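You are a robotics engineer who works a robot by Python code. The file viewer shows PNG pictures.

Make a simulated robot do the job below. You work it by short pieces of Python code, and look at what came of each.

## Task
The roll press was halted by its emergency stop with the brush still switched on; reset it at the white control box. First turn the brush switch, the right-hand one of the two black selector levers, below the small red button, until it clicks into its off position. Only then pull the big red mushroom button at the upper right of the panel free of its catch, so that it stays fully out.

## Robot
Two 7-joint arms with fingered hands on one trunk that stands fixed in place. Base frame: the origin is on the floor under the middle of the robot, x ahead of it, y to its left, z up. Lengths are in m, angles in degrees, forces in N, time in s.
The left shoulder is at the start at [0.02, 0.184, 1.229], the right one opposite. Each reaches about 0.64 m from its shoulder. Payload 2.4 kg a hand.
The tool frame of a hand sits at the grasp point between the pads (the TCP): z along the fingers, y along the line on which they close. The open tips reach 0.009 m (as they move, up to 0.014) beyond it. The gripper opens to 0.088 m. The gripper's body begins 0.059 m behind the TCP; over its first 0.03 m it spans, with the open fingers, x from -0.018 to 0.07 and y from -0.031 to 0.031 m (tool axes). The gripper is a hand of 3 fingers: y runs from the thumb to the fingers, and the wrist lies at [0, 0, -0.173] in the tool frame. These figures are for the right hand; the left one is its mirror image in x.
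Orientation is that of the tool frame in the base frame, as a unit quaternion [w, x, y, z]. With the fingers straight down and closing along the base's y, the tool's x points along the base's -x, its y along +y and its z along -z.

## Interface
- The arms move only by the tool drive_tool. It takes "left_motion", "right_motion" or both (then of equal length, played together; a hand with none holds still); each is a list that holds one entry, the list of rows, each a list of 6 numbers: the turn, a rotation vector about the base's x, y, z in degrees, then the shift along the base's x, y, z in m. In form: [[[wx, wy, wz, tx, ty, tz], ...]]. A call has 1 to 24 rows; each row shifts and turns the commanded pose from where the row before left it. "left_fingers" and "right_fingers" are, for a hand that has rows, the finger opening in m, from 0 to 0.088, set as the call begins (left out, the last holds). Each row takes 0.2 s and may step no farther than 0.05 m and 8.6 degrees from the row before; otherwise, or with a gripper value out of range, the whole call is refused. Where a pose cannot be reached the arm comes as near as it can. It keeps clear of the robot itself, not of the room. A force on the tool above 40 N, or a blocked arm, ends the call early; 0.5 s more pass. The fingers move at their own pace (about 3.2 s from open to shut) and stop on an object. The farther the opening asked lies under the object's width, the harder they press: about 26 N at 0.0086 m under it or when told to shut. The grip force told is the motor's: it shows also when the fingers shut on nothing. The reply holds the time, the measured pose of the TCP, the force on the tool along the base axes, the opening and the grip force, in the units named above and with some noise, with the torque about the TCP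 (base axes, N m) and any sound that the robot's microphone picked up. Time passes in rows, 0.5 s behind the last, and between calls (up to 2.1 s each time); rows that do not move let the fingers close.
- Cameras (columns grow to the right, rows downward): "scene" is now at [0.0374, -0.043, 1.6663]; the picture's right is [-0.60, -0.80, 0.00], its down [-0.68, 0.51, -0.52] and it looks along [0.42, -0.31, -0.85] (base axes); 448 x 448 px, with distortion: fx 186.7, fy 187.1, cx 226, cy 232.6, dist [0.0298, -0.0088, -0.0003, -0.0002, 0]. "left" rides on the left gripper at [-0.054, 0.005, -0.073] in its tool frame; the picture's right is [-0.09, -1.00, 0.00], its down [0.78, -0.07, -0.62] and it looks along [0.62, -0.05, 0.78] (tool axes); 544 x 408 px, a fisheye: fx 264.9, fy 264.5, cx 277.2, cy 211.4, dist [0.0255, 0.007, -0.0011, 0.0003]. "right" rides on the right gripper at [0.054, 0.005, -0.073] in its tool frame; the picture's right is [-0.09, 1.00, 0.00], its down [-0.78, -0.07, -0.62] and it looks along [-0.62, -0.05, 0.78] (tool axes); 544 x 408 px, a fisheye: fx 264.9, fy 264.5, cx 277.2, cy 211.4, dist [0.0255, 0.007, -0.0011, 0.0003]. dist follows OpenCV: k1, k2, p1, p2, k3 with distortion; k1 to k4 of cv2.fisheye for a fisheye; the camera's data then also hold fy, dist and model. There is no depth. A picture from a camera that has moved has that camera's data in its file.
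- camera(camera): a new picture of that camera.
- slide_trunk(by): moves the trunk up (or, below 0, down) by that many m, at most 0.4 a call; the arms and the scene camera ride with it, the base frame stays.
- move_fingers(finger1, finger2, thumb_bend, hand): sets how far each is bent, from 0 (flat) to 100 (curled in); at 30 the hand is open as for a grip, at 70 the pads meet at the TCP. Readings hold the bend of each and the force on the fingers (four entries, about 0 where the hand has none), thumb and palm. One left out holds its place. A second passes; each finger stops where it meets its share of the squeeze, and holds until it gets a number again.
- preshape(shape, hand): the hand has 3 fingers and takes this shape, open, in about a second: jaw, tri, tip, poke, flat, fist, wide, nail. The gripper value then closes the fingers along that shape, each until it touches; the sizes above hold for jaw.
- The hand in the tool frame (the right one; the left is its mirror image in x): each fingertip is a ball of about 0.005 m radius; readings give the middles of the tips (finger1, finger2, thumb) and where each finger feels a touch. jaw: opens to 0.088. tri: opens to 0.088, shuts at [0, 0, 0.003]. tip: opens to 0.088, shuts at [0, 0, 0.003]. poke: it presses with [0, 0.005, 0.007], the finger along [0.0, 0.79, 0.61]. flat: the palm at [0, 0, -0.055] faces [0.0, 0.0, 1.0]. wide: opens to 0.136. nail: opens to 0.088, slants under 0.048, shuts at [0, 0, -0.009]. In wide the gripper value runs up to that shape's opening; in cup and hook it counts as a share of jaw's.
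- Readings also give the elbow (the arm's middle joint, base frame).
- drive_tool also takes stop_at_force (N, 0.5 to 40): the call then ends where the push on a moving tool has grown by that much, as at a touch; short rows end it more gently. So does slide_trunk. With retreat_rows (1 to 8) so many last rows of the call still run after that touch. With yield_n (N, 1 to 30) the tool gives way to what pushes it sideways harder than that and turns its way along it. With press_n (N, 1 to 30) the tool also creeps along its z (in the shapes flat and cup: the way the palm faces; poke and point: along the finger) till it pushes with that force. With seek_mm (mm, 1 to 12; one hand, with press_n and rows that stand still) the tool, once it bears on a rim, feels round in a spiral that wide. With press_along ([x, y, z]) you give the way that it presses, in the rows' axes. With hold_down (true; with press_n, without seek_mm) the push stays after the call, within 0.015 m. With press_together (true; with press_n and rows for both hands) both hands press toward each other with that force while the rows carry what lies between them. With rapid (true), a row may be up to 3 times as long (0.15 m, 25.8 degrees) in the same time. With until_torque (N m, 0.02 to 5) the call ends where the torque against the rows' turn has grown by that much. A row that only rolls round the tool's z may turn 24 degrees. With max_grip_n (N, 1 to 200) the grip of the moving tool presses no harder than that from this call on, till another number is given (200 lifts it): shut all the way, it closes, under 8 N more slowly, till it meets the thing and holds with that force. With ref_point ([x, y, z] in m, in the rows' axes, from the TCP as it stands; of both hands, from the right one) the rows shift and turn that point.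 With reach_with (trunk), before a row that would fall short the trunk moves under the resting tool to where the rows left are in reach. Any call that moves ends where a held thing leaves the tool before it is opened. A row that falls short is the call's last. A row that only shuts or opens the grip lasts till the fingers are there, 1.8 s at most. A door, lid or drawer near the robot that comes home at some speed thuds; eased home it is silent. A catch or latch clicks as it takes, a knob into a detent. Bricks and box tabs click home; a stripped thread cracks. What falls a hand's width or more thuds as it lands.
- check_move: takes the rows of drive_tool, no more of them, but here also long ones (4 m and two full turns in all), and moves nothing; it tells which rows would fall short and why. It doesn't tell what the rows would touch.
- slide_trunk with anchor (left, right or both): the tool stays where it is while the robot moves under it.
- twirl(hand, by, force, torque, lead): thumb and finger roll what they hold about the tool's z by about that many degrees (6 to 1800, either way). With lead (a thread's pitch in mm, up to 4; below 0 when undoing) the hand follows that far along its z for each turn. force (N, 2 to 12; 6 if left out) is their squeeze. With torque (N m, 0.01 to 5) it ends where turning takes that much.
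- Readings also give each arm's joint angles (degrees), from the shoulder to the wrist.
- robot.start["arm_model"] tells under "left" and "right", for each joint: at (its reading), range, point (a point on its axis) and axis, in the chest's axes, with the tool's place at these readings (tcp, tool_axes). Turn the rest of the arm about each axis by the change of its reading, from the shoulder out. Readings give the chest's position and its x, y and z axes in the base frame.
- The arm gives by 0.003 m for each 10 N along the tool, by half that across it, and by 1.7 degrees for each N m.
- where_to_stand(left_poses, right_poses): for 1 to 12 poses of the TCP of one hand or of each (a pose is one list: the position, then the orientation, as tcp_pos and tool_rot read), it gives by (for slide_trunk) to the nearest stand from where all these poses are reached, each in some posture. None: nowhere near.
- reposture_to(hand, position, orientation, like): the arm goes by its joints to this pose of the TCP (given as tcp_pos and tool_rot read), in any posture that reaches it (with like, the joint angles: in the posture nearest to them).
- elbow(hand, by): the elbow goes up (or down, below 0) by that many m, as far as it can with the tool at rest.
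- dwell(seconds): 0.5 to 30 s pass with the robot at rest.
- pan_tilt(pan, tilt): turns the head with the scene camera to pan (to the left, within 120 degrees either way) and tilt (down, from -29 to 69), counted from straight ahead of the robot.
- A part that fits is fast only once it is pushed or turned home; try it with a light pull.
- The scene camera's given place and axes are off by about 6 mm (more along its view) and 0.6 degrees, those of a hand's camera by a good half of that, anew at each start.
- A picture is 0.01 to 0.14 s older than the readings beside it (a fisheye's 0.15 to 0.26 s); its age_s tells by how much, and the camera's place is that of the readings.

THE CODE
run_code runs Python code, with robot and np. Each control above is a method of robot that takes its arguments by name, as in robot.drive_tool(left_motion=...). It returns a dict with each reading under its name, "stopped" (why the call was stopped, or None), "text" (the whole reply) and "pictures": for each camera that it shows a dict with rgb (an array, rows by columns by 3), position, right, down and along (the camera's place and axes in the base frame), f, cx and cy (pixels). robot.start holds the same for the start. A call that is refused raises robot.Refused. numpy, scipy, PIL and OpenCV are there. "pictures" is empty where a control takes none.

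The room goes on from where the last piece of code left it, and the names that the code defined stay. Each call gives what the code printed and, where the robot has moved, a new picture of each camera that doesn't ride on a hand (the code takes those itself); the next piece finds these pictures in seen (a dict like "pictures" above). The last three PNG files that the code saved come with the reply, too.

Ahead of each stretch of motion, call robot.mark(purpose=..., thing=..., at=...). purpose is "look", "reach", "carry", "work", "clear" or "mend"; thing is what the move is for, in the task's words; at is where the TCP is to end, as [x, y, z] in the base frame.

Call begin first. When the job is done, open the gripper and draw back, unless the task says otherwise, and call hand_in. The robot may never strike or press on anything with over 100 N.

Request:
begin()

```text
The code runs in /workdir/runs/start0.
clock: 0.0
left_tcp_pos: [0.2755, -0.0229, 1.2185]
left_tool_rot: [0.001, -0.001, 1.0, 0.0]
left_force: [0.9, 0.0, 0.0]
left_torque: [0.01, -0.01, -0.01]
left_width: 0.0875
left_gripper_force: 0.1
left_shape: jaw
left_bend: [30.0, 30.0, 30.0]
left_finger forces: [0.0, 0.0, 0.1, 0.0, 0.0, 0.0]
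left_fingertips: [[-0.0073, 0.0488, 0.0032], [0.0082, 0.0485, 0.0031], [0.0006, -0.0507, 0.003]]
left_joint angles: [129.2, 7.2, 81.8, 88.3, 128.9, 89.2, -11.9]
left_elbow: [0.2075, 0.189, 1.3791]
right_tcp_pos: [0.2445, -0.2622, 1.2409]
right_tool_rot: [0.0, -0.001, 1.0, 0.0]
right_force: [-0.3, 0.2, -0.1]
right_torque: [0.01, 0.01, -0.01]
right_width: 0.0884
right_gripper_force: 0.0
right_shape: jaw
right_bend: [30.0, 30.0, 30.0]
right_finger forces: [0.0, 0.0, 0.0, 0.0, 0.0, 0.0]
right_fingertips: [[0.0076, 0.0486, 0.0034], [-0.0078, 0.0486, 0.0035], [0.0004, -0.0497, 0.003]]
right_joint angles: [166.7, -23.5, -43.0, 111.7, -153.0, 76.0, 41.3]
right_elbow: [0.0916, -0.1028, 1.4453]
trunk travel left (down, up): [-0.442, 0.388]
chest position: [0.0012, 0.0004, 1.2281]
chest axes: [[1.0, 0.0004, -0.0002], [-0.0004, 1.0, 0.0], [0.0002, 0.0, 1.0]]
head pan, tilt: [-37.0, 58.5]
at 0 s; pictures: scene
```

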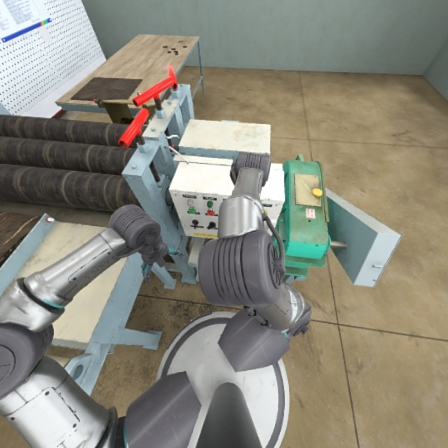

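```python
from PIL import Image
import json
print({k:v for k,v in robot.start.items() if k not in ('pictures','text')})
def save(p,name,scale=2):
    im=Image.fromarray(p['rgb']); im=im.resize((im.width*scale,im.height*scale),Image.LANCZOS); im.save(name)
pics={}
for c in ['scene','left','right']:
    r=robot.camera(camera=c)
    p=r['pictures'][c]; pics[c]=p
    print(c,{k:v for k,v in p.items() if k!='rgb'})
    save(p,c+'0.png')
```

```text
{'stopped': None, 'clock': 0.0, 'left_tcp_pos': [0.2755, -0.0229, 1.2185], 'left_tool_rot': [0.001, -0.001, 1.0, 0.0], 'left_force': [0.9, 0.0, 0.0], 'left_torque': [0.01, -0.01, -0.01], 'left_width': 0.0875, 'left_gripper_force': 0.1, 'left_shape': 'jaw', 'left_bend': [30.0, 30.0, 30.0], 'left_finger forces': [0.0, 0.0, 0.1, 0.0, 0.0, 0.0], 'left_fingertips': [[-0.0073, 0.0488, 0.0032], [0.0082, 0.0485, 0.0031], [0.0006, -0.0507, 0.003]], 'left_joint angles': [129.2, 7.2, 81.8, 88.3, 128.9, 89.2, -11.9], 'left_elbow': [0.2075, 0.189, 1.3791], 'right_tcp_pos': [0.2445, -0.2622, 1.2409], 'right_tool_rot': [0.0, -0.001, 1.0, 0.0], 'right_force': [-0.3, 0.2, -0.1], 'right_torque': [0.01, 0.01, -0.01], 'right_width': 0.0884, 'right_gripper_force': 0.0, 'right_shape': 'jaw', 'right_bend': [30.0, 30.0, 30.0], 'right_finger forces': [0.0, 0.0, 0.0, 0.0, 0.0, 0.0], 'right_fingertips': [[0.0076, 0.0486, 0.0034], [-0.0078, 0.0486, 0.0035], [0.0004, -0.0497, 0.003]], 'right_joint angles': [166.7, -23.5, -43.0, 111.7, -153.0, 76.0, 41.3], 'right_elbow': [0.0916, -0.1028, 1.4453], 'trunk travel left (down, up)': [-0.442, 0.388], 'chest position': [0.0012, 0.0004, 1.2281], 'chest axes': [[1.0, 0.0004, -0.0002], [-0.0004, 1.0, 0.0], [0.0002, 0.0, 1.0]], 'head pan, tilt': [-37.0, 58.5], 'arm_model': {'left': {'at': [129.24, 7.18, 81.85, 88.32, 128.86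, 89.24, -11.92], 'range': [[-66.0, 170.0], [-23.0, 147.0], [-147.0, 147.0], [2.0, 144.0], [-164.0, 164.0], [-115.0, 115.0], [-172.0, 172.0]], 'point': [[0.0197, 0.1232, 0.0002], [0.0197, 0.1844, 0.0002], [0.0749, 0.1933, 0.0453], [0.2084, 0.1885, 0.1496], [0.243, 0.1235, 0.1651], [0.2743, -0.0234, 0.1632], [0.2744, -0.0234, 0.1082]], 'axis': [[0.0, -1.0, 0.0], [-0.6328, 0.0, 0.7744], [-0.7683, -0.1251, -0.6278], [0.6126, 0.1407, -0.7778], [-0.2081, 0.978, 0.013], [0.9781, 0.2081, 0.0014], [-0.0014, 0.0, 1.0]], 'slides': [False, False, False, False, False, False, False], 'tcp': [0.2745, -0.0234, -0.0099], 'tool_axes': [[-1.0, -0.0016, -0.0014], [-0.0016, 1.0, 0.0], [0.0014, 0.0, -1.0]]}, 'right': {'at': [166.65, -23.49, -43.01, 111.71, -152.96, 76.02, 41.3], 'range': [[-66.0, 170.0], [-23.0, 147.0], [-147.0, 147.0], [2.0, 144.0], [-164.0, 164.0], [-115.0, 115.0], [-172.0, 172.0]], 'point': [[0.0197, -0.1231, 0.0002], [0.0197, -0.1843, 0.0002], [0.0349, -0.1557, 0.0643], [0.0906, -0.1053, 0.2162], [0.1486, -0.1532, 0.2218], [0.2448, -0.2626, 0.1857], [0.2448, -0.2626, 0.1307]], 'axis': [[0.0, -1.0, 0.0], [0.973, 0.0, -0.2307], [0.2116, 0.3986, 0.8924], [0.5966, 0.6706, -0.4409], [0.641, -0.7287, -0.2409], [0.7509, 0.6604, 0.0003], [0.0006, -0.0003, -1.0]], 'slides': [False, False, False, False, False, False, False], 'tcp': [0.2449, -0.2626, 0.0126], 'tool_axes': [[-1.0, -0.0005, -0.0006], [-0.0005, 1.0, -0.0003], [0.0006, -0.0003, -1.0]]}}}
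scene {'position': array([ 0.0374, -0.043 ,  1.6663]), 'right': array([-6.009e-01, -7.993e-01,  1.000e-04]), 'down': array([-0.682 ,  0.5126, -0.5217]), 'along': array([ 0.4169, -0.3135, -0.8532]), 'f': 186.7, 'cx': 226.0, 'cy': 232.6, 'fy': 187.1, 'dist': array([ 0.0298, -0.0088, -0.0003, -0.0002,  0.    ]), 'model': 'radial', 'age_s': 0.018}
left {'position': array([ 0.3301, -0.0186,  1.2906]), 'right': array([ 8.630e-02, -9.962e-01,  9.000e-04]), 'down': array([-0.7813, -0.067 ,  0.6207]), 'along': array([-0.6182, -0.0542, -0.7841]), 'f': 264.9, 'cx': 277.2, 'cy': 211.4, 'fy': 264.5, 'dist': array([ 0.0255,  0.007 , -0.0011,  0.0003]), 'model': 'fisheye', 'age_s': 0.183}
right {'position': array([ 0.1924, -0.258 ,  1.3139]), 'right': array([8.370e-02, 9.965e-01, 5.000e-04]), 'down': array([ 0.7803, -0.0659,  0.6219]), 'along': array([ 0.6198, -0.0517, -0.7831]), 'f': 264.9, 'cx': 277.2, 'cy': 211.4, 'fy': 264.5, 'dist': array([ 0.0255,  0.007 , -0.0011,  0.0003]), 'model': 'fisheye', 'age_s': 0.175}
at 0 s; pictures: scene0.png, left0.png, right0.png
```

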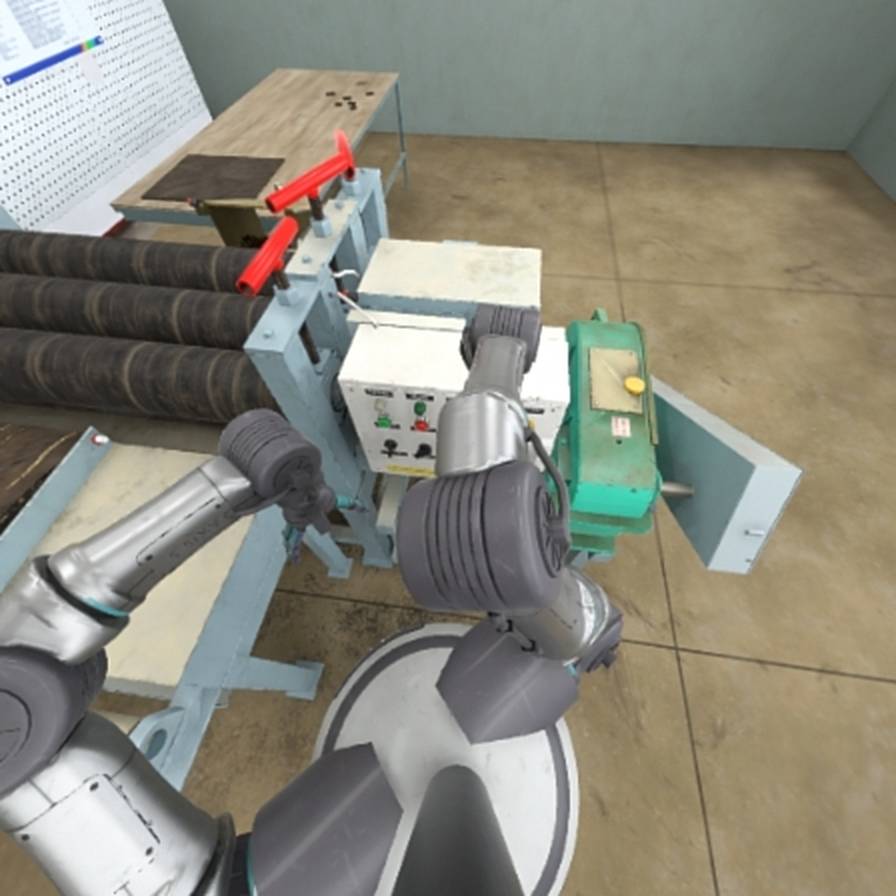

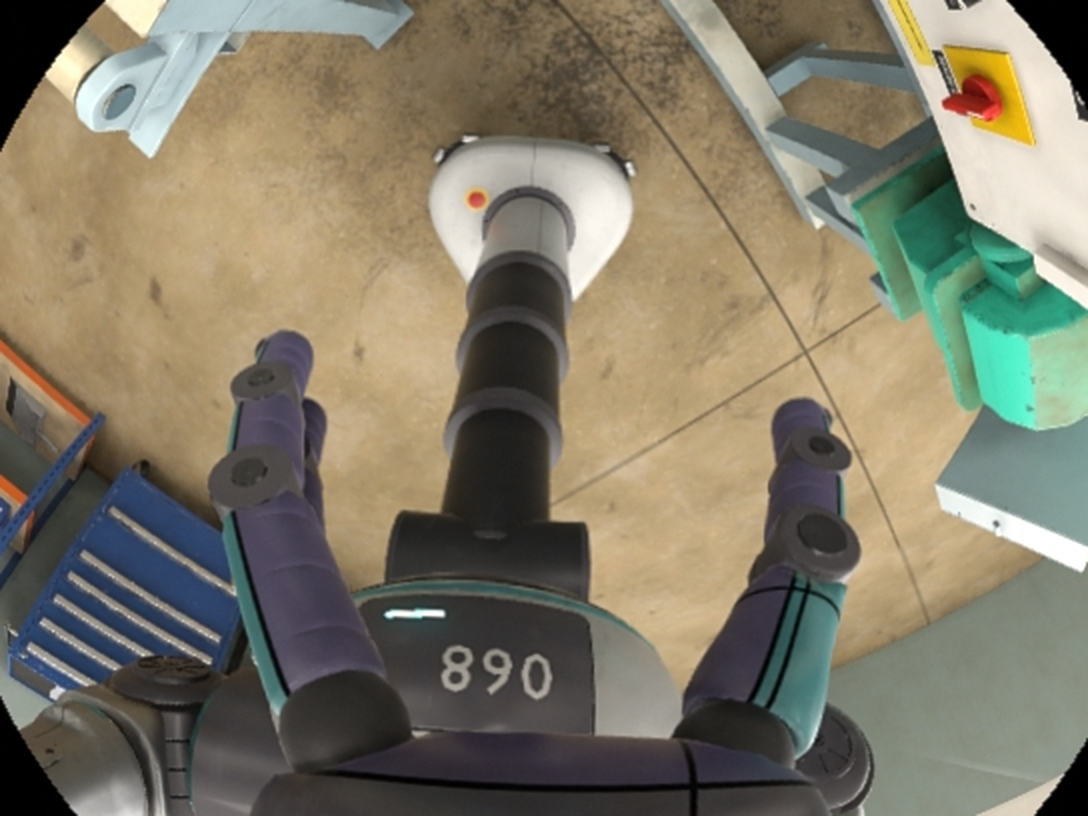

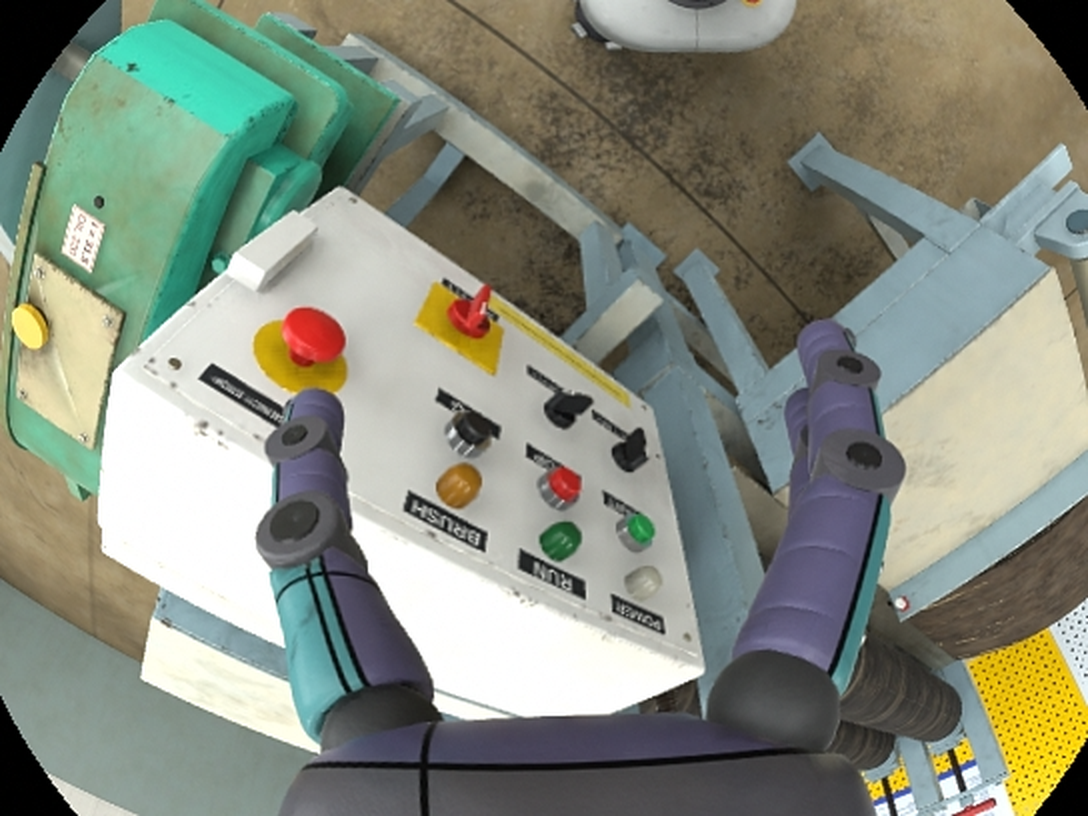

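```python
import cv2
def crop(p,box,name,scale=6,rot=False):
    im=Image.fromarray(p['rgb']).crop(box); im=im.resize((im.width*scale,im.height*scale),Image.BICUBIC)
    a=np.array(im)
    # ticks
    step=10 if scale>=5 else 20
    for x in range((box[0]//step+1)*step,box[2],step):
        X=int((x-box[0]+0.5)*scale); cv2.line(a,(X,0),(X,8),(255,0,255),1); cv2.putText(a,str(x),(X-12,20),0,0.35,(255,0,255),1)
    for y in range((box[1]//step+1)*step,box[3],step):
        Y=int((y-box[1]+0.5)*scale); cv2.line(a,(0,Y),(8,Y),(255,0,255),1); cv2.putText(a,str(y),(10,Y+4),0,0.35,(255,0,255),1)
    if rot: a=a[::-1,::-1]
    Image.fromarray(a).save(name)
crop(pics['scene'],(160,150,300,260),'a.png',8)
crop(pics['right'],(190,120,370,350),'b.png',5)
crop(pics['left'],(420,0,544,130),'c.png',7)
```

```text
at 0 s; pictures: a.png, b.png, c.png
```

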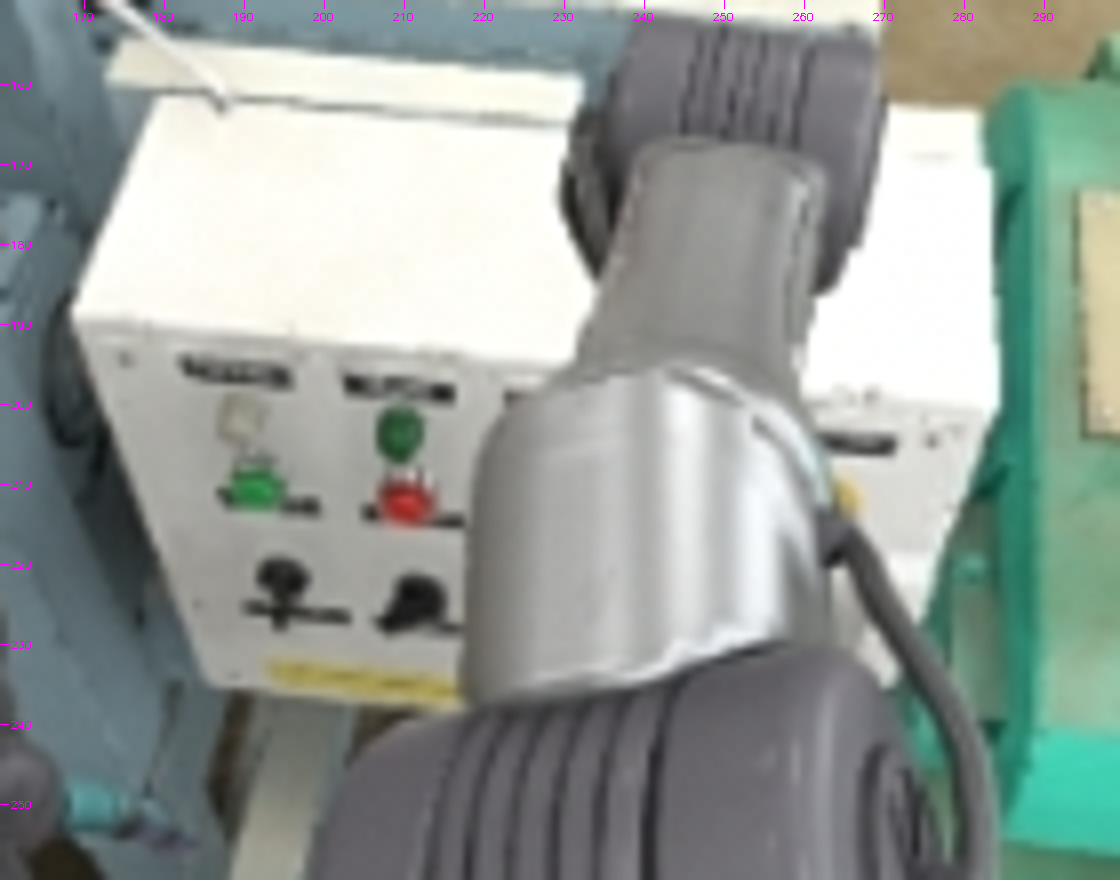

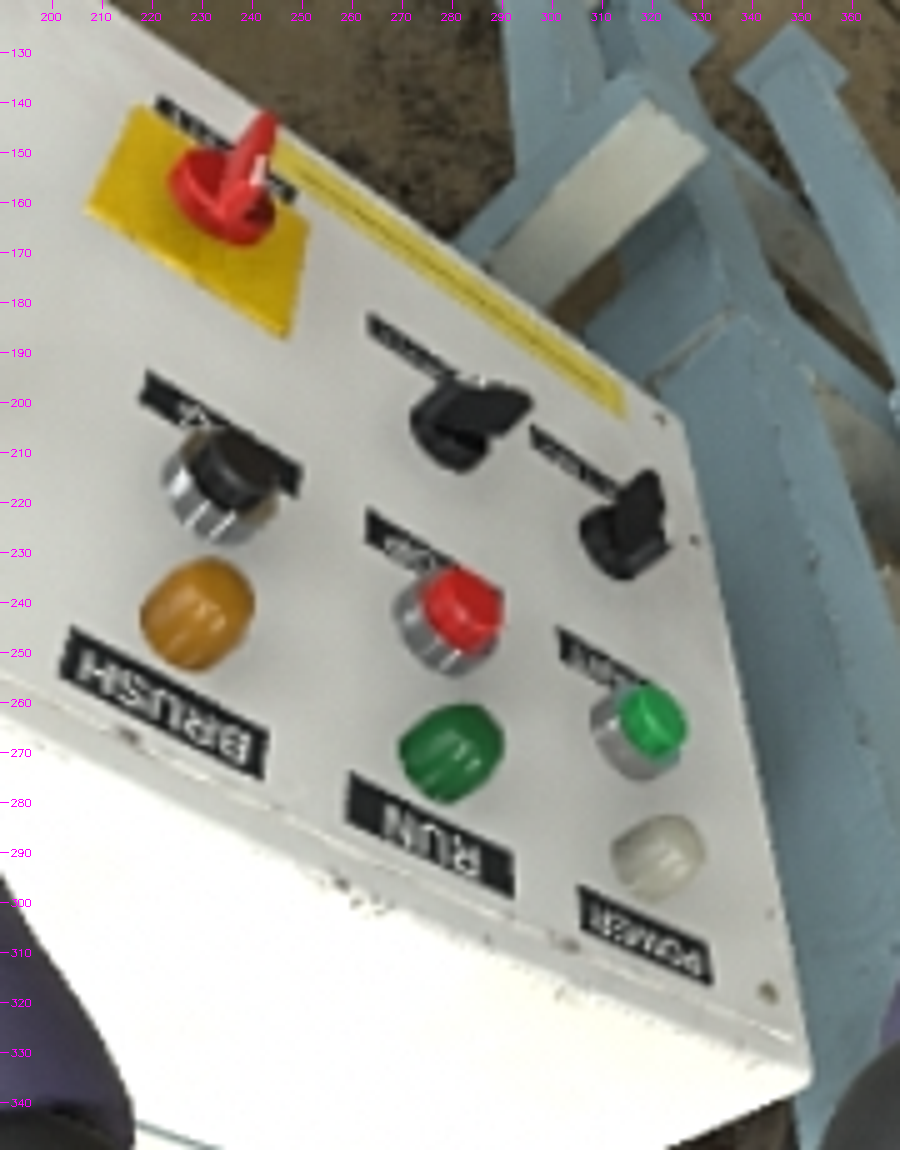

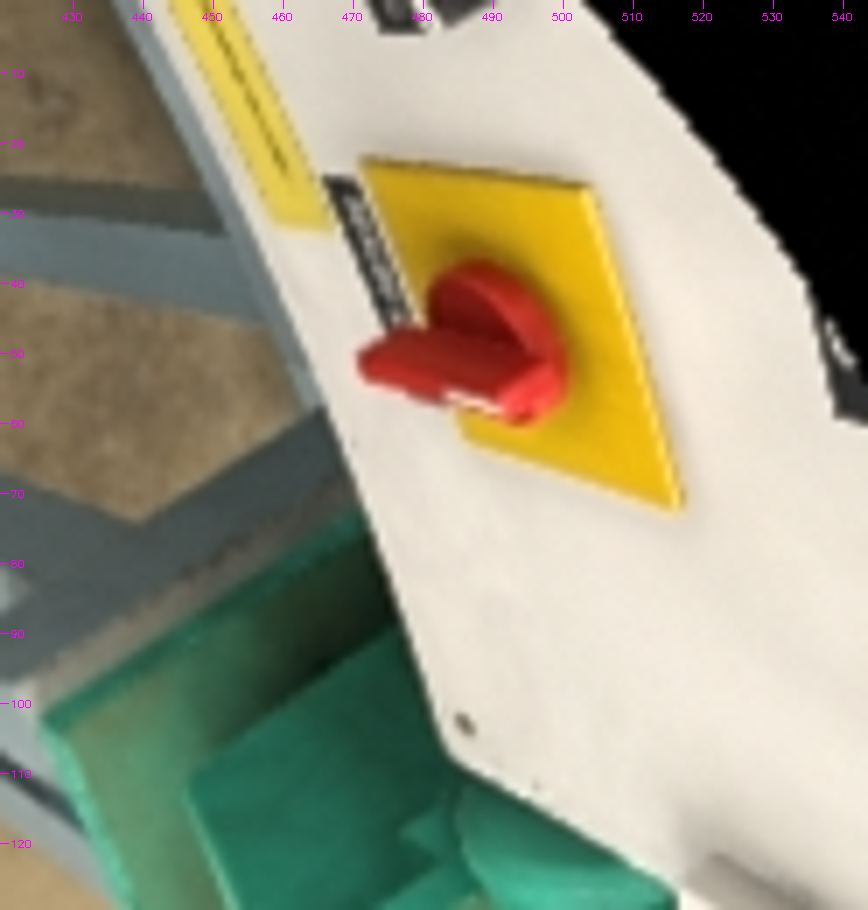

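```python
from scipy.spatial.transform import Rotation as Rot
def Kof(p): return np.array([[p['f'],0,p['cx']],[0,p.get('fy',p['f']),p['cy']],[0,0,1.]])
def Rof(p):
    R=np.array([p['right'],p['down'],p['along']]).T
    u,s,vt=np.linalg.svd(R); return u@vt
def ray(p,uv):
    pt=np.array([[uv]],float)
    if p['model']=='fisheye': n=cv2.fisheye.undistortPoints(pt,Kof(p),np.array(p['dist'],float))
    else: n=cv2.undistortPoints(pt,Kof(p),np.array(p['dist'],float))
    d=Rof(p)@np.array([n[0,0,0],n[0,0,1],1]); return np.array(p['position'],float),d/np.linalg.norm(d)
def proj(p,P):
    P=np.atleast_2d(P); c=(P-p['position'])@Rof(p)
    if p['model']=='fisheye':
        r=np.hypot(c[:,0],c[:,1]); th=np.arctan2(r,c[:,2]); k=p['dist']
        td=th*(1+k[0]*th**2+k[1]*th**4+k[2]*th**6+k[3]*th**8)
        return np.c_[p['f']*td*c[:,0]/r+p['cx'],p['fy']*td*c[:,1]/r+p['cy']]
    o,_=cv2.projectPoints(c.reshape(-1,1,3),np.zeros(3),np.zeros(3),Kof(p),np.array(p['dist'],float)); return o.reshape(-1,2)
def tri(obs):
    A=np.zeros((3,3));b=np.zeros(3); rs=[ray(p,uv) for p,uv in obs]
    for o,d in rs:
        M=np.eye(3)-np.outer(d,d);A+=M;b+=M@o
    X=np.linalg.solve(A,b)
    return X,[round(float(np.linalg.norm(np.cross(X-o,d))),4) for o,d in rs]
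def cp(box,s,X,Y): return (box[0]+X/s-0.5,box[1]+Y/s-0.5)
S=lambda X,Y:(pics['scene'],cp((160,150),8,X,Y))
Rr=lambda X,Y:(pics['right'],cp((190,120),5,X,Y))
R2=lambda X,Y:(pics['right'],cp((0,0),2,X,Y))
L=lambda X,Y:(pics['left'],cp((420,0),7,X,Y))
F={'screwTL':[S(124,358),Rr(768,992)],'screwTR':[S(932,440),R2(175,364)],'screwBL':[S(233,676),Rr(660,418)],'screwBR':[L(464,724),R2(352,200)],
'green':[S(256,492),Rr(652,720)],'red':[S(406,506),Rr(465,606)],'glamp':[S(399,433),Rr(452,752)],'wlamp':[S(241,419),Rr(658,856)],
'yTL':[L(594,187),Rr(288,337)],'yTR':[L(682,510),Rr(87,208)],'yBL':[L(360,158),Rr(309,228)],'yBR':[L(464,436),Rr(138,104)],
'cornerTL':[S(72,314),Rr(812,1080)],'cornerTR':[S(997,410),R2(113,372)],
'selL':[S(283,578),Rr(620,542)],'selR':[S(417,597),Rr(451,432)],'RUN':[S(399,387),Rr(431,836)],'POWER':[S(237,372),Rr(645,935)]}
P={}
for k,v in F.items():
    P[k],e=tri(v); print(k,P[k].round(4),e)
```

```text
screwTL [ 0.5618 -0.1886  1.1211] [0.0011, 0.0011]
screwTR [ 0.3092 -0.4985  1.0818] [0.0013, 0.0013]
screwBL [ 0.5511 -0.1878  0.8401] [0.0008, 0.0008]
screwBR [ 0.2892 -0.4595  0.8259] [0.0017, 0.0017]
green [ 0.5089 -0.2182  1.0501] [0.0003, 0.0003]
red [ 0.4503 -0.2726  1.0549] [0.0008, 0.0008]
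glamp [ 0.4582 -0.2776  1.1002] [0.0013, 0.0013]
wlamp [ 0.5151 -0.2219  1.0975] [0.0006, 0.0006]
yTL [ 0.4194 -0.3253  0.9582] [0.0003, 0.0003]
yTR [ 0.3656 -0.3802  0.9565] [0.0017, 0.0017]
yBL [ 0.4206 -0.3245  0.8796] [0.0018, 0.0018]
yBR [ 0.3657 -0.3799  0.8766] [0.0013, 0.0013]
cornerTL [ 0.5783 -0.1763  1.145 ] [0.0009, 0.0009]
cornerTR [ 0.2861 -0.5049  1.1221] [0.0022, 0.0022]
selL [ 0.5077 -0.2204  0.9699] [0.0006, 0.0006]
selR [ 0.4546 -0.2754  0.9672] [0.0008, 0.0008]
RUN [ 0.4653 -0.284   1.1218] [0.0019, 0.0019]
POWER [ 0.5221 -0.2281  1.1201] [0.0012, 0.0012]
at 0 s; pictures: none, as the robot has not moved
```

```python
from scipy.optimize import least_squares
def pert(p,d):
    q=dict(p); R=Rot.from_rotvec(d[:3]).as_matrix()@Rof(p)
    q['right'],q['down'],q['along']=R.T; q['position']=np.array(p['position'])+d[3:6]; return q
def frame(yaw):
    n=np.array([np.cos(yaw),np.sin(yaw),0]); u=np.array([-n[1],n[0],0]); return n,u  # u = viewer's right
names=['scene','left','right']
cam_of=lambda p:[i for i,nm in enumerate(names) if pics[nm] is p][0]
Z=np.array([0,0,1.])
def model(x):
    yaw=x[0];O=x[1:4];n,u=frame(yaw); W,H,yu,yv,ys,ru,pu,lv=x[4:12]
    pt=lambda a,b,c=0:O+a*u+b*Z+c*n
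    return {'screwTL':pt(0,0),'screwTR':pt(W,0),'screwBL':pt(0,-H),'screwBR':pt(W,-H),'yTL':pt(yu,yv,.002),'yTR':pt(yu+ys,yv,.002),'yBL':pt(yu,yv-ys,.002),'yBR':pt(yu+ys,yv-ys,.002),'RUN':pt(ru,lv),'POWER':pt(pu,lv)}
def res(x):
    M=model(x); cams=[pert(pics[nm],x[12+6*i:18+6*i]) for i,nm in enumerate(names)]; r=[]
    for k,X in M.items():
        for p,uv in F[k]: r+=list((proj(cams[cam_of(p)],X)[0]-uv)/0.5)
    for i in range(3):
        s=1 if i==0 else .6
        r+=list(x[12+6*i:15+6*i]/np.radians(.4*s))+list(x[15+6*i:18+6*i]/(.004*s))
    return np.array(r)
x0=np.r_[np.radians(135),P['screwTL'],.38,.28,.2,-.16,.078,.135,.055,0,np.zeros(18)]
sol=least_squares(res,x0); x=sol.x
print(np.degrees(x[0]),x[1:12].round(4),np.degrees(x[12:].reshape(3,6)[:,:3]).round(2),x[12:].reshape(3,6)[:,3:].round(4),sol.cost)
cov=np.linalg.inv(sol.jac.T@sol.jac); print(np.sqrt(np.diag(cov))[:6])
n,u=frame(x[0]);O=x[1:4].copy()
cams={nm:pert(pics[nm],x[12+6*i:18+6*i]) for i,nm in enumerate(names)}
def topanel(X): return np.array([(X-O)@u,(X-O)@Z,(X-O)@n])
for k,v in F.items():
    X,e=tri([(cams[names[cam_of(p)]],uv) for p,uv in v]); print(k,X.round(4),topanel(X).round(4),e)
def rect(p,ur,vr,h,res_=0.0004):
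    us=np.arange(ur[0],ur[1],res_);vs=np.arange(vr[1],vr[0],-res_)
    U,V=np.meshgrid(us,vs); X=O+U.reshape(-1,1)*u+V.reshape(-1,1)*Z+h*n
    uv=proj(p,X).astype(np.float32).reshape(*U.shape,2)
    a=cv2.remap(p['rgb'],uv[...,0],uv[...,1],cv2.INTER_CUBIC)
    st=0.02 if res_>0.00025 else 0.01
    for t in np.arange(np.ceil(ur[0]/st)*st,ur[1],st):
        X=int((t-ur[0])/res_); cv2.line(a,(X,0),(X,8),(255,0,255),1); cv2.putText(a,'%d'%round(t*1000),(X-12,20),0,0.35,(255,0,255),1)
    for t in np.arange(np.ceil(vr[0]/st)*st,vr[1],st):
        Y=int((vr[1]-t)/res_); cv2.line(a,(0,Y),(8,Y),(255,0,255),1); cv2.putText(a,'%d'%round(t*1000),(10,Y+4),0,0.35,(255,0,255),1)
    return a
Image.fromarray(rect(cams['right'],(-.04,.42),(-.32,.04),0)).save('a.png')
crop(pics['right'],(255,175,335,245),'b.png',12,rot=True)
crop(pics['right'],(110,135,190,215),'c.png',12,rot=True)
```

```text
135.06477350105914 [ 5.6560e-01 -1.8800e-01  1.1187e+00  3.8930e-01  2.9600e-01  2.0000e-01
 -1.6490e-01  7.8500e-02  1.3630e-01  5.6600e-02 -1.0000e-03] [[ 0.23 -0.19 -0.1 ]
 [-0.19 -0.    0.18]
 [-0.12 -0.09 -0.07]] [[ 0.0007  0.0006 -0.0026]
 [ 0.0016  0.0004 -0.0002]
 [-0.0019 -0.0006  0.0011]] 9.412800912755216
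[0.00437269 0.00408735 0.0024802  0.00310524 0.00407216 0.00342072]
screwTL [ 0.5661 -0.1881  1.1186] [-0.0002 -0.0001 -0.0004] [0.0001, 0.0001]
screwTR [ 0.2935 -0.4689  1.1132] [ 0.3911 -0.0055 -0.0058] [0.0002, 0.0002]
screwBL [ 0.5628 -0.1873  0.8247] [ 0.0015 -0.294   0.0024] [0.0008, 0.0008]
screwBR [ 0.2905 -0.4646  0.8218] [ 0.3902 -0.297  -0.0006] [0.0, 0.0]
green [ 0.5157 -0.218   1.0438] [ 0.0566 -0.075   0.0141] [0.0013, 0.0013]
red [ 0.4586 -0.274   1.0453] [ 0.1365 -0.0735  0.015 ] [0.0003, 0.0003]
glamp [ 0.4646 -0.2786  1.094 ] [ 0.1355 -0.0248  0.0075] [0.0002, 0.0002]
wlamp [ 0.5204 -0.2217  1.0934] [ 0.0558 -0.0254  0.0082] [0.0006, 0.0006]
yTL [ 0.4221 -0.3283  0.9552] [ 0.2007 -0.1635  0.0025] [0.0008, 0.0008]
yTR [ 0.3678 -0.3841  0.9534] [ 0.2786 -0.1654  0.0015] [0.0004, 0.0004]
yBL [ 0.4232 -0.3276  0.8761] [ 0.1995 -0.2427  0.0022] [0.0007, 0.0007]
yBR [ 0.3678 -0.3838  0.8729] [ 0.2784 -0.2458  0.0017] [0.0001, 0.0001]
cornerTL [ 0.5818 -0.1757  1.1434] [-0.0201  0.0247 -0.0028] [0.0003, 0.0003]
cornerTR [ 0.2759 -0.4824  1.1423] [ 0.413   0.0236 -0.0028] [0.0013, 0.0013]
selL [ 0.5169 -0.2206  0.9592] [ 0.0575 -0.1595  0.0115] [0.0, 0.0]
selR [ 0.4659 -0.2777  0.9514] [ 0.134  -0.1674  0.0072] [0.0014, 0.0014]
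RUN [ 0.4707 -0.2849  1.117 ] [ 0.1356 -0.0018 -0.0012] [0.0003, 0.0003]
POWER [ 0.5267 -0.2279  1.1169] [ 0.0558 -0.0018 -0.0007] [0.0002, 0.0002]
at 0 s; pictures: a.png, b.png, c.png
```

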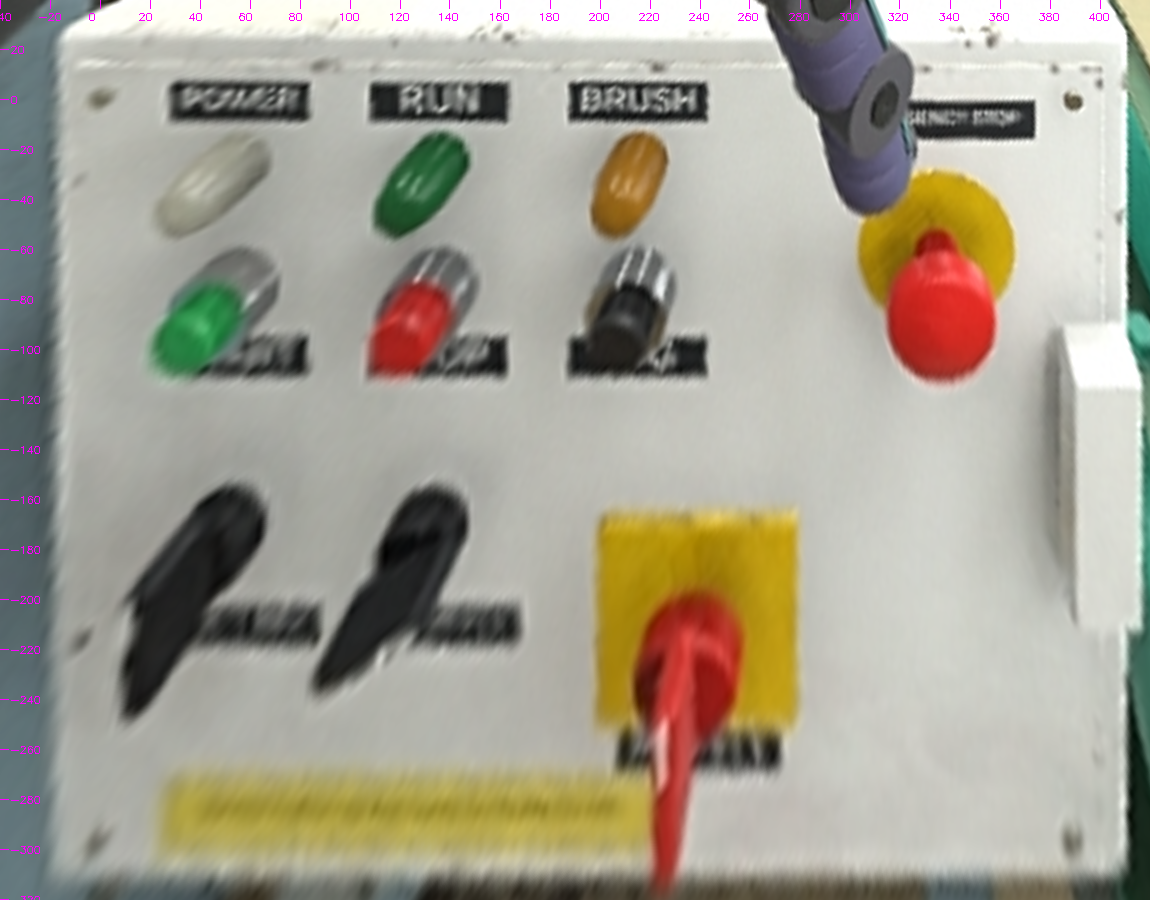

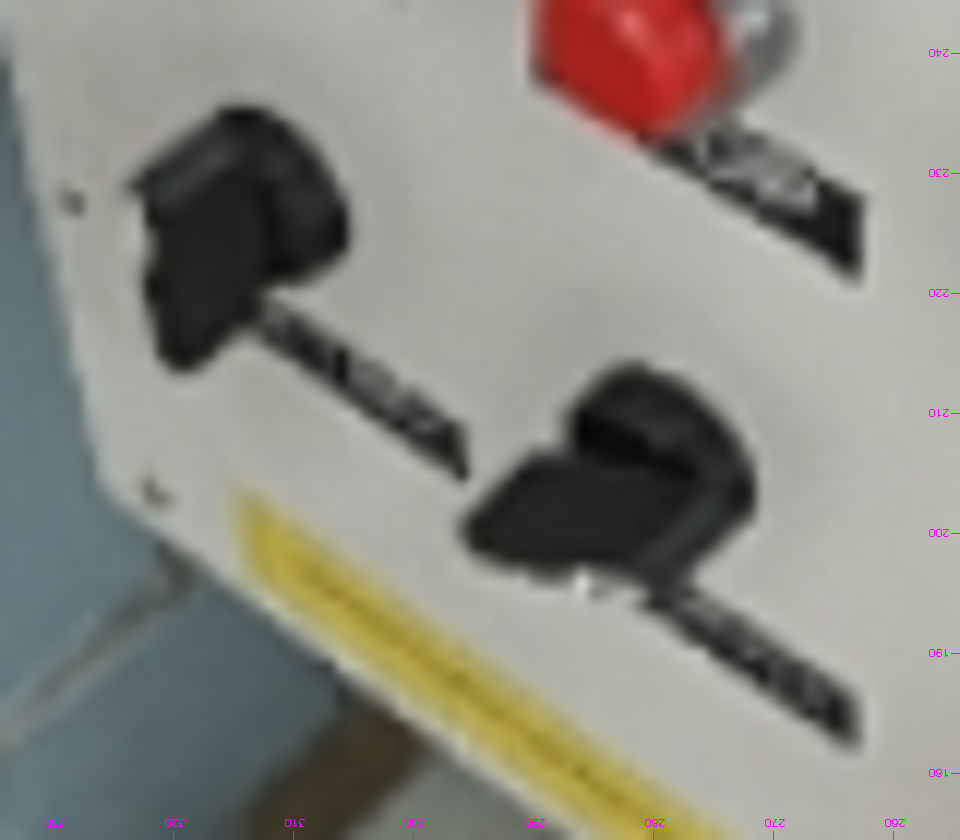

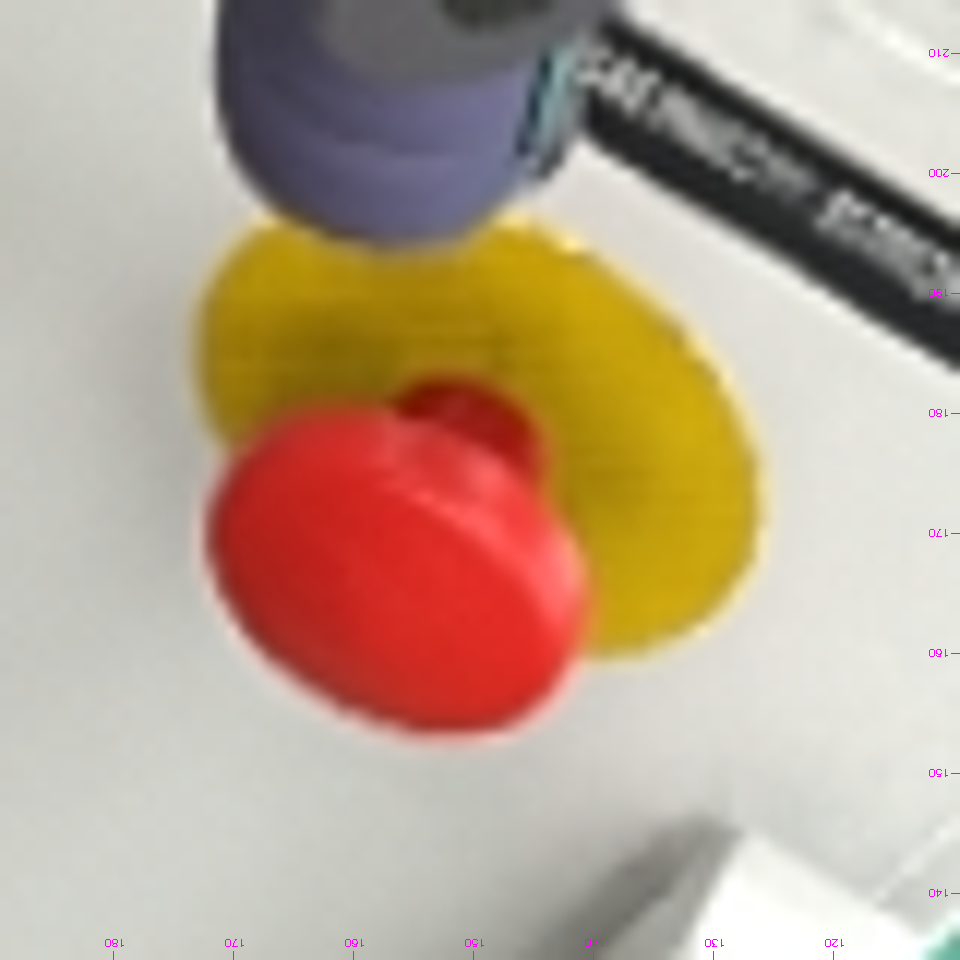

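```python
AM=robot.start['arm_model']['right']
q0=np.array(AM['at']); rng=np.array(AM['range'])
def fk(q,chest=np.array([0.0012,0.0004,1.2281])):
    R=np.eye(3);t=np.zeros(3);pts=[]
    for i in range(7):
        a=np.array(AM['axis'][i]);a/=np.linalg.norm(a);p=np.array(AM['point'][i])
        pts.append(R@p+t+chest)
        Ri=Rot.from_rotvec(a*np.radians(q[i]-q0[i])).as_matrix()
        t=t+R@(p-Ri@p);R=R@Ri
    return R@np.array(AM['tcp'])+t+chest,R@np.array(AM['tool_axes']).T,np.array(pts)
def toolR(roll,pitch=0,yaw=0):
    # roll: cw as seen by viewer, 0 = camera on top
    R=np.array([Z,u,-n]).T
    R=Rot.from_rotvec(-n*np.radians(roll)).as_matrix()@R
    R=Rot.from_rotvec(-u*np.radians(pitch)).as_matrix()@R
    return Rot.from_rotvec(Z*np.radians(yaw)).as_matrix()@R
def pp(a,b,c): return O+a*u+b*Z+c*n
def quat(R): q=Rot.from_matrix(R).as_quat(); return [q[3],q[0],q[1],q[2]]
def Rq(q): return Rot.from_quat([q[1],q[2],q[3],q[0]]).as_matrix()
def ik(p,R,qi,dz=0,w=0.0005):
    ch=np.array([0.0012,0.0004,1.2281+dz])
    def f(q):
        a,b,_=fk(q,ch); return np.r_[(a-p)*10,Rot.from_matrix(b@R.T).as_rotvec(),w*np.radians(q-qi)*10]
    s=least_squares(f,np.clip(qi,rng[:,0]+.01,rng[:,1]-.01),bounds=(rng[:,0],rng[:,1])); return s.x,np.linalg.norm(s.fun[:6])
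np.set_printoptions(suppress=True,linewidth=160)
rs=np.random.RandomState(0)
for nm,p,R in [('sel45',pp(.136,-.168,.022),toolR(45)),('sel225',pp(.136,-.168,.022),toolR(225)),('es0',pp(.3345,-.059,.018),toolR(0)),('es180',pp(.3345,-.059,.018),toolR(180))]:
    print(nm,p.round(3))
    for k in range(12):
        qi=q0 if k==0 else rs.uniform(rng[:,0],rng[:,1])
        q,e=ik(p,R,qi)
        if e<0.01: print('  ',k,q.round(0),fk(q)[2][3].round(3))
def rows_between(p0,R0,p1,R1,N):
    w=np.degrees(Rot.from_matrix(R1@R0.T).as_rotvec())
    return [list(np.r_[w/N,(p1-p0)/N]) for _ in range(N)]
pc=np.array(robot.start['right_tcp_pos']);Rc=Rq(robot.start['right_tool_rot'])
for roll in (45,225):
    rows=rows_between(pc,Rc,pp(.136,-.168,.09),toolR(roll),20)
    print(roll,np.linalg.norm(rows[0][:3])*20,robot.check_move(right_motion=[rows])['text'])
```

```text
sel45 [ 0.454 -0.269  0.951]
   0 [  74.  -23.  -32.   64. -101.  -64.  -49.] [ 0.232 -0.103  1.145]
   1 [ 51.  25.  85.  64. -24.  93.  79.] [ 0.196 -0.263  1.083]
   4 [ 78.   2.  14.  64.  38.  88. 116.] [ 0.25  -0.187  1.153]
   6 [ 54.  25.  80.  64. 160. -94. -99.] [ 0.201 -0.262  1.089]
   7 [  79.   -2.    7.   64. -134.  -85.  -60.] [ 0.25  -0.172  1.156]
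   8 [  23.   12.  147.   64.  108.  -69. -123.] [ 0.133 -0.22   1.018]
   9 [  78.  -14.  -14.   64. -116.  -74.  -53.] [ 0.244 -0.132  1.155]
   11 [  79.   -5.    2.   64. -130.  -82.  -58.] [ 0.25  -0.163  1.157]
sel225 [ 0.454 -0.269  0.951]
   0 [  74.  -23.  -32.   64. -101.  -64.  131.] [ 0.232 -0.103  1.145]
   2 [ 76.   7.  22.  64.  31.  91. -68.] [ 0.247 -0.202  1.149]
   3 [  32.   21.  123.   64.  -53.   80. -116.] [ 0.155 -0.249  1.04 ]
   4 [ 78.   2.  14.  64.  39.  88. -64.] [ 0.25  -0.186  1.154]
   5 [ 56.  25.  75.  64. 164. -94.  84.] [ 0.206 -0.26   1.095]
   6 [ 49.  25.  89.  64. 153. -92.  77.] [ 0.191 -0.263  1.078]
   7 [ 48.  25.  90.  64. 152. -91.  76.] [ 0.19  -0.263  1.077]
   8 [  49.   25.   88.   64.  -26.   92. -102.] [ 0.193 -0.263  1.08 ]
   9 [ 77.   6.  20.  64.  33.  90. -67.] [ 0.248 -0.199  1.15 ]
   10 [ 79. -11.  -9.  64.  59.  77. -54.] [ 0.247 -0.142  1.156]
es0 [ 0.317 -0.412  1.06 ]
   0 [  82.  -23.  -51.  124. -135.  -70.  -31.] [ 0.244 -0.109  1.179]
   1 [  4.  79. 136. 124. -34.  91.  25.] [ 0.044 -0.415  1.166]
   2 [  40.   82.   96.  124.  150.  -95. -149.] [ 0.061 -0.417  1.185]
   5 [ 40.  82.  97. 124. -30.  95.  31.] [ 0.061 -0.417  1.184]
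   7 [  -5.   -6. -147.  124.  -26.   27.  -70.] [ 0.02  -0.171  0.988]
   9 [ 103.    4.  -25.  124. -148.  -93.  -60.] [ 0.258 -0.213  1.259]
es180 [ 0.317 -0.412  1.06 ]
   0 [101.   0. -28. 124.  34.  91. -56.] [ 0.26  -0.197  1.25 ]
   1 [  10.  -23. -129.  124. -164.  -25. -127.] [ 0.076 -0.109  1.006]
   2 [ 13.  80. 126. 124. 147. -92.  27.] [ 0.049 -0.416  1.172]
   4 [159. 147.   9. 124. -47.  57. 165.] [-0.025 -0.318  1.034]
   5 [  10.  -23. -129.  124.   14.   25.   55.] [ 0.076 -0.109  1.006]
   6 [  -5.   -6. -147.  124.  154.  -27.  -70.] [ 0.02  -0.171  0.988]
   7 [158. 139.   5. 124. -46.  63. 172.] [-0.022 -0.342  1.052]
   9 [  69.   81.   65.  124.  -28.   97. -145.] [ 0.073 -0.417  1.196]
   10 [  10.  -23. -129.  124.   14.   25.   55.] [ 0.076 -0.109  1.006]
   11 [  10.  -23. -129.  124. -164.  -25. -127.] [ 0.076 -0.109  1.006]
45 119.97124172218628 right hand would fall short: row 4, 5, 6, 7, 8, 9, 10, 11, 12, 13, 14, 15, 16, 17, 18, 19, 20 (row 4: joint 2, 5 at its end (1 is at the shoulder); short by 0.013 m and 5.0 degrees; another posture of the arm reaches the last pose; with reach_with the robot looks for a place from which the rows are in reach)
right fingertips at the last pose, as now bent (base frame): [[0.382, -0.252, 0.922], [0.39, -0.244, 0.911], [0.434, -0.198, 0.987]]
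225 120.02876661401943 right hand would fall short: row 9, 10, 11 (row 9: joint 2, 4 at its end (1 is at the shoulder); short by 0.017 m and 6.0 degrees; another posture of the arm reaches the last pose; with reach_with the robot looks for a place from which the rows are in reach)
right fingertips at the last pose, as now bent (base frame): [[0.438, -0.195, 0.98], [0.43, -0.203, 0.992], [0.384, -0.248, 0.916]]
at 0 s; pictures: scene
```

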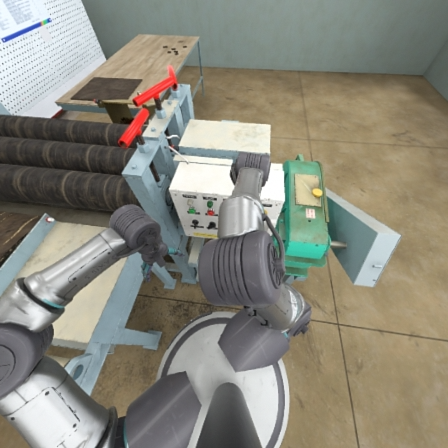

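```python
ppre=pp(.136,-.168,.095);Rpre=toolR(45)
handpts=np.array([[.008,.055,.009],[-.008,.055,.009],[0,-.056,.009],[.07,.03,-.059],[.07,-.03,-.059],[0,0,0]])
for like in ([79,-2,7,85,-134,-85,-60],[75,15,20,85,-150,-92,-70],[70,25,35,85,-160,-95,-80]):
    qt,e=ik(ppre,Rpre,np.array(like,float)); print(qt.round(1),e)
    for s in np.linspace(0,1,11):
        q=q0+(qt-q0)*s; p,R,pts=fk(q); hp=np.array([topanel(p+R@h) for h in handpts])
        print('  %.1f'%s,p.round(3),topanel(p).round(3),'min n',hp[:,2].min().round(3),'elbow',pts[3].round(3),'wrist',pts[5].round(3))
```

```text
[  80.8   -8.2   11.1   78.4 -129.7  -98.   -54.5] 7.492195561897849e-06
  0.0 [ 0.246 -0.262  1.241] [0.278 0.122 0.174] min n 0.134 elbow [ 0.092 -0.105  1.444] wrist [ 0.246 -0.262  1.414]
  0.1 [ 0.306 -0.278  1.205] [0.247 0.087 0.12 ] min n 0.071 elbow [ 0.125 -0.109  1.432] wrist [ 0.288 -0.249  1.375]
  0.2 [ 0.363 -0.282  1.168] [0.21  0.049 0.077] min n 0.024 elbow [ 0.156 -0.113  1.414] wrist [ 0.322 -0.235  1.329]
  0.3 [ 0.413 -0.275  1.129] [0.17  0.01  0.047] min n -0.006 elbow [ 0.184 -0.118  1.392] wrist [ 0.347 -0.218  1.279]
  0.4 [ 0.452 -0.261  1.091] [ 0.132 -0.028  0.029] min n -0.019 elbow [ 0.208 -0.122  1.366] wrist [ 0.361 -0.201  1.225]
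  0.5 [ 0.478 -0.244  1.055] [ 0.102 -0.064  0.022] min n -0.018 elbow [ 0.228 -0.126  1.336] wrist [ 0.366 -0.183  1.172]
  0.6 [ 0.49  -0.229  1.024] [ 0.082 -0.095  0.025] min n -0.007 elbow [ 0.243 -0.129  1.304] wrist [ 0.362 -0.164  1.119]
  0.7 [ 0.489 -0.218  0.997] [ 0.076 -0.122  0.033] min n 0.01 elbow [ 0.252 -0.133  1.27 ] wrist [ 0.35  -0.145  1.07 ]
  0.8 [ 0.473 -0.213  0.976] [ 0.083 -0.143  0.048] min n 0.032 elbow [ 0.257 -0.137  1.235] wrist [ 0.331 -0.127  1.026]
  0.9 [ 0.444 -0.214  0.96 ] [ 0.105 -0.158  0.068] min n 0.057 elbow [ 0.256 -0.141  1.2  ] wrist [ 0.307 -0.11   0.986]
  1.0 [ 0.402 -0.217  0.951] [ 0.136 -0.168  0.095] min n 0.086 elbow [ 0.25  -0.145  1.165] wrist [ 0.28  -0.095  0.951]
[  76.7    3.8   27.6   78.4 -147.8 -107.   -65. ] 9.11960376039939e-06
  0.0 [ 0.246 -0.262  1.241] [0.278 0.122 0.174] min n 0.134 elbow [ 0.092 -0.105  1.444] wrist [ 0.246 -0.262  1.414]
  0.1 [ 0.306 -0.277  1.198] [0.247 0.08  0.121] min n 0.07 elbow [ 0.128 -0.113  1.432] wrist [ 0.292 -0.249  1.368]
  0.2 [ 0.363 -0.277  1.153] [0.206 0.034 0.08 ] min n 0.025 elbow [ 0.161 -0.122  1.414] wrist [ 0.327 -0.233  1.316]
  0.3 [ 0.412 -0.264  1.106] [ 0.162 -0.013  0.055] min n 0.002 elbow [ 0.19 -0.13  1.39] wrist [ 0.349 -0.215  1.26 ]
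  0.4 [ 0.451 -0.241  1.063] [ 0.119 -0.056  0.044] min n -0.002 elbow [ 0.216 -0.138  1.362] wrist [ 0.36  -0.195  1.203]
  0.5 [ 0.476 -0.215  1.026] [ 0.083 -0.093  0.044] min n 0.007 elbow [ 0.236 -0.146  1.33 ] wrist [ 0.361 -0.175  1.149]
  0.6 [ 0.488 -0.195  0.997] [ 0.06  -0.122  0.05 ] min n 0.022 elbow [ 0.25  -0.155  1.296] wrist [ 0.354 -0.155  1.099]
  0.7 [ 0.487 -0.184  0.977] [ 0.053 -0.142  0.058] min n 0.039 elbow [ 0.259 -0.163  1.259] wrist [ 0.34  -0.136  1.054]
  0.8 [ 0.473 -0.186  0.963] [ 0.064 -0.156  0.067] min n 0.054 elbow [ 0.261 -0.171  1.222] wrist [ 0.322 -0.119  1.015]
  0.9 [ 0.444 -0.199  0.954] [ 0.093 -0.164  0.078] min n 0.068 elbow [ 0.258 -0.179  1.186] wrist [ 0.301 -0.105  0.981]
  1.0 [ 0.402 -0.217  0.951] [ 0.136 -0.168  0.095] min n 0.086 elbow [ 0.249 -0.188  1.151] wrist [ 0.28  -0.095  0.951]
[  71.4   11.5   40.4   78.4 -162.6 -111.2  -74.6] 1.0315423112421729e-05
  0.0 [ 0.246 -0.262  1.241] [0.278 0.122 0.174] min n 0.134 elbow [ 0.092 -0.105  1.444] wrist [ 0.246 -0.262  1.414]
  0.1 [ 0.305 -0.276  1.192] [0.246 0.073 0.122] min n 0.07 elbow [ 0.13  -0.116  1.432] wrist [ 0.295 -0.248  1.363]
  0.2 [ 0.362 -0.272  1.139] [0.204 0.02  0.085] min n 0.029 elbow [ 0.165 -0.127  1.412] wrist [ 0.33  -0.23   1.304]
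  0.3 [ 0.409 -0.251  1.086] [ 0.155 -0.033  0.066] min n 0.014 elbow [ 0.196 -0.138  1.387] wrist [ 0.351 -0.209  1.243]
  0.4 [ 0.445 -0.218  1.038] [ 0.106 -0.081  0.064] min n 0.02 elbow [ 0.222 -0.149  1.356] wrist [ 0.359 -0.187  1.184]
  0.5 [ 0.469 -0.184  1.001] [ 0.065 -0.118  0.071] min n 0.038 elbow [ 0.242 -0.159  1.321] wrist [ 0.356 -0.164  1.13 ]
  0.6 [ 0.481 -0.158  0.976] [ 0.038 -0.143  0.081] min n 0.057 elbow [ 0.255 -0.17   1.284] wrist [ 0.346 -0.142  1.083]
  0.7 [ 0.482 -0.148  0.962] [ 0.031 -0.157  0.087] min n 0.071 elbow [ 0.261 -0.181  1.245] wrist [ 0.331 -0.123  1.042]
  0.8 [ 0.471 -0.157  0.955] [ 0.045 -0.164  0.088] min n 0.079 elbow [ 0.26  -0.192  1.206] wrist [ 0.314 -0.108  1.007]
  0.9 [ 0.446 -0.183  0.951] [ 0.081 -0.167  0.088] min n 0.076 elbow [ 0.253 -0.203  1.169] wrist [ 0.297 -0.099  0.978]
  1.0 [ 0.402 -0.217  0.951] [ 0.136 -0.168  0.095] min n 0.086 elbow [ 0.24  -0.215  1.134] wrist [ 0.28  -0.095  0.951]
at 0 s; pictures: none, as the robot has not moved
```

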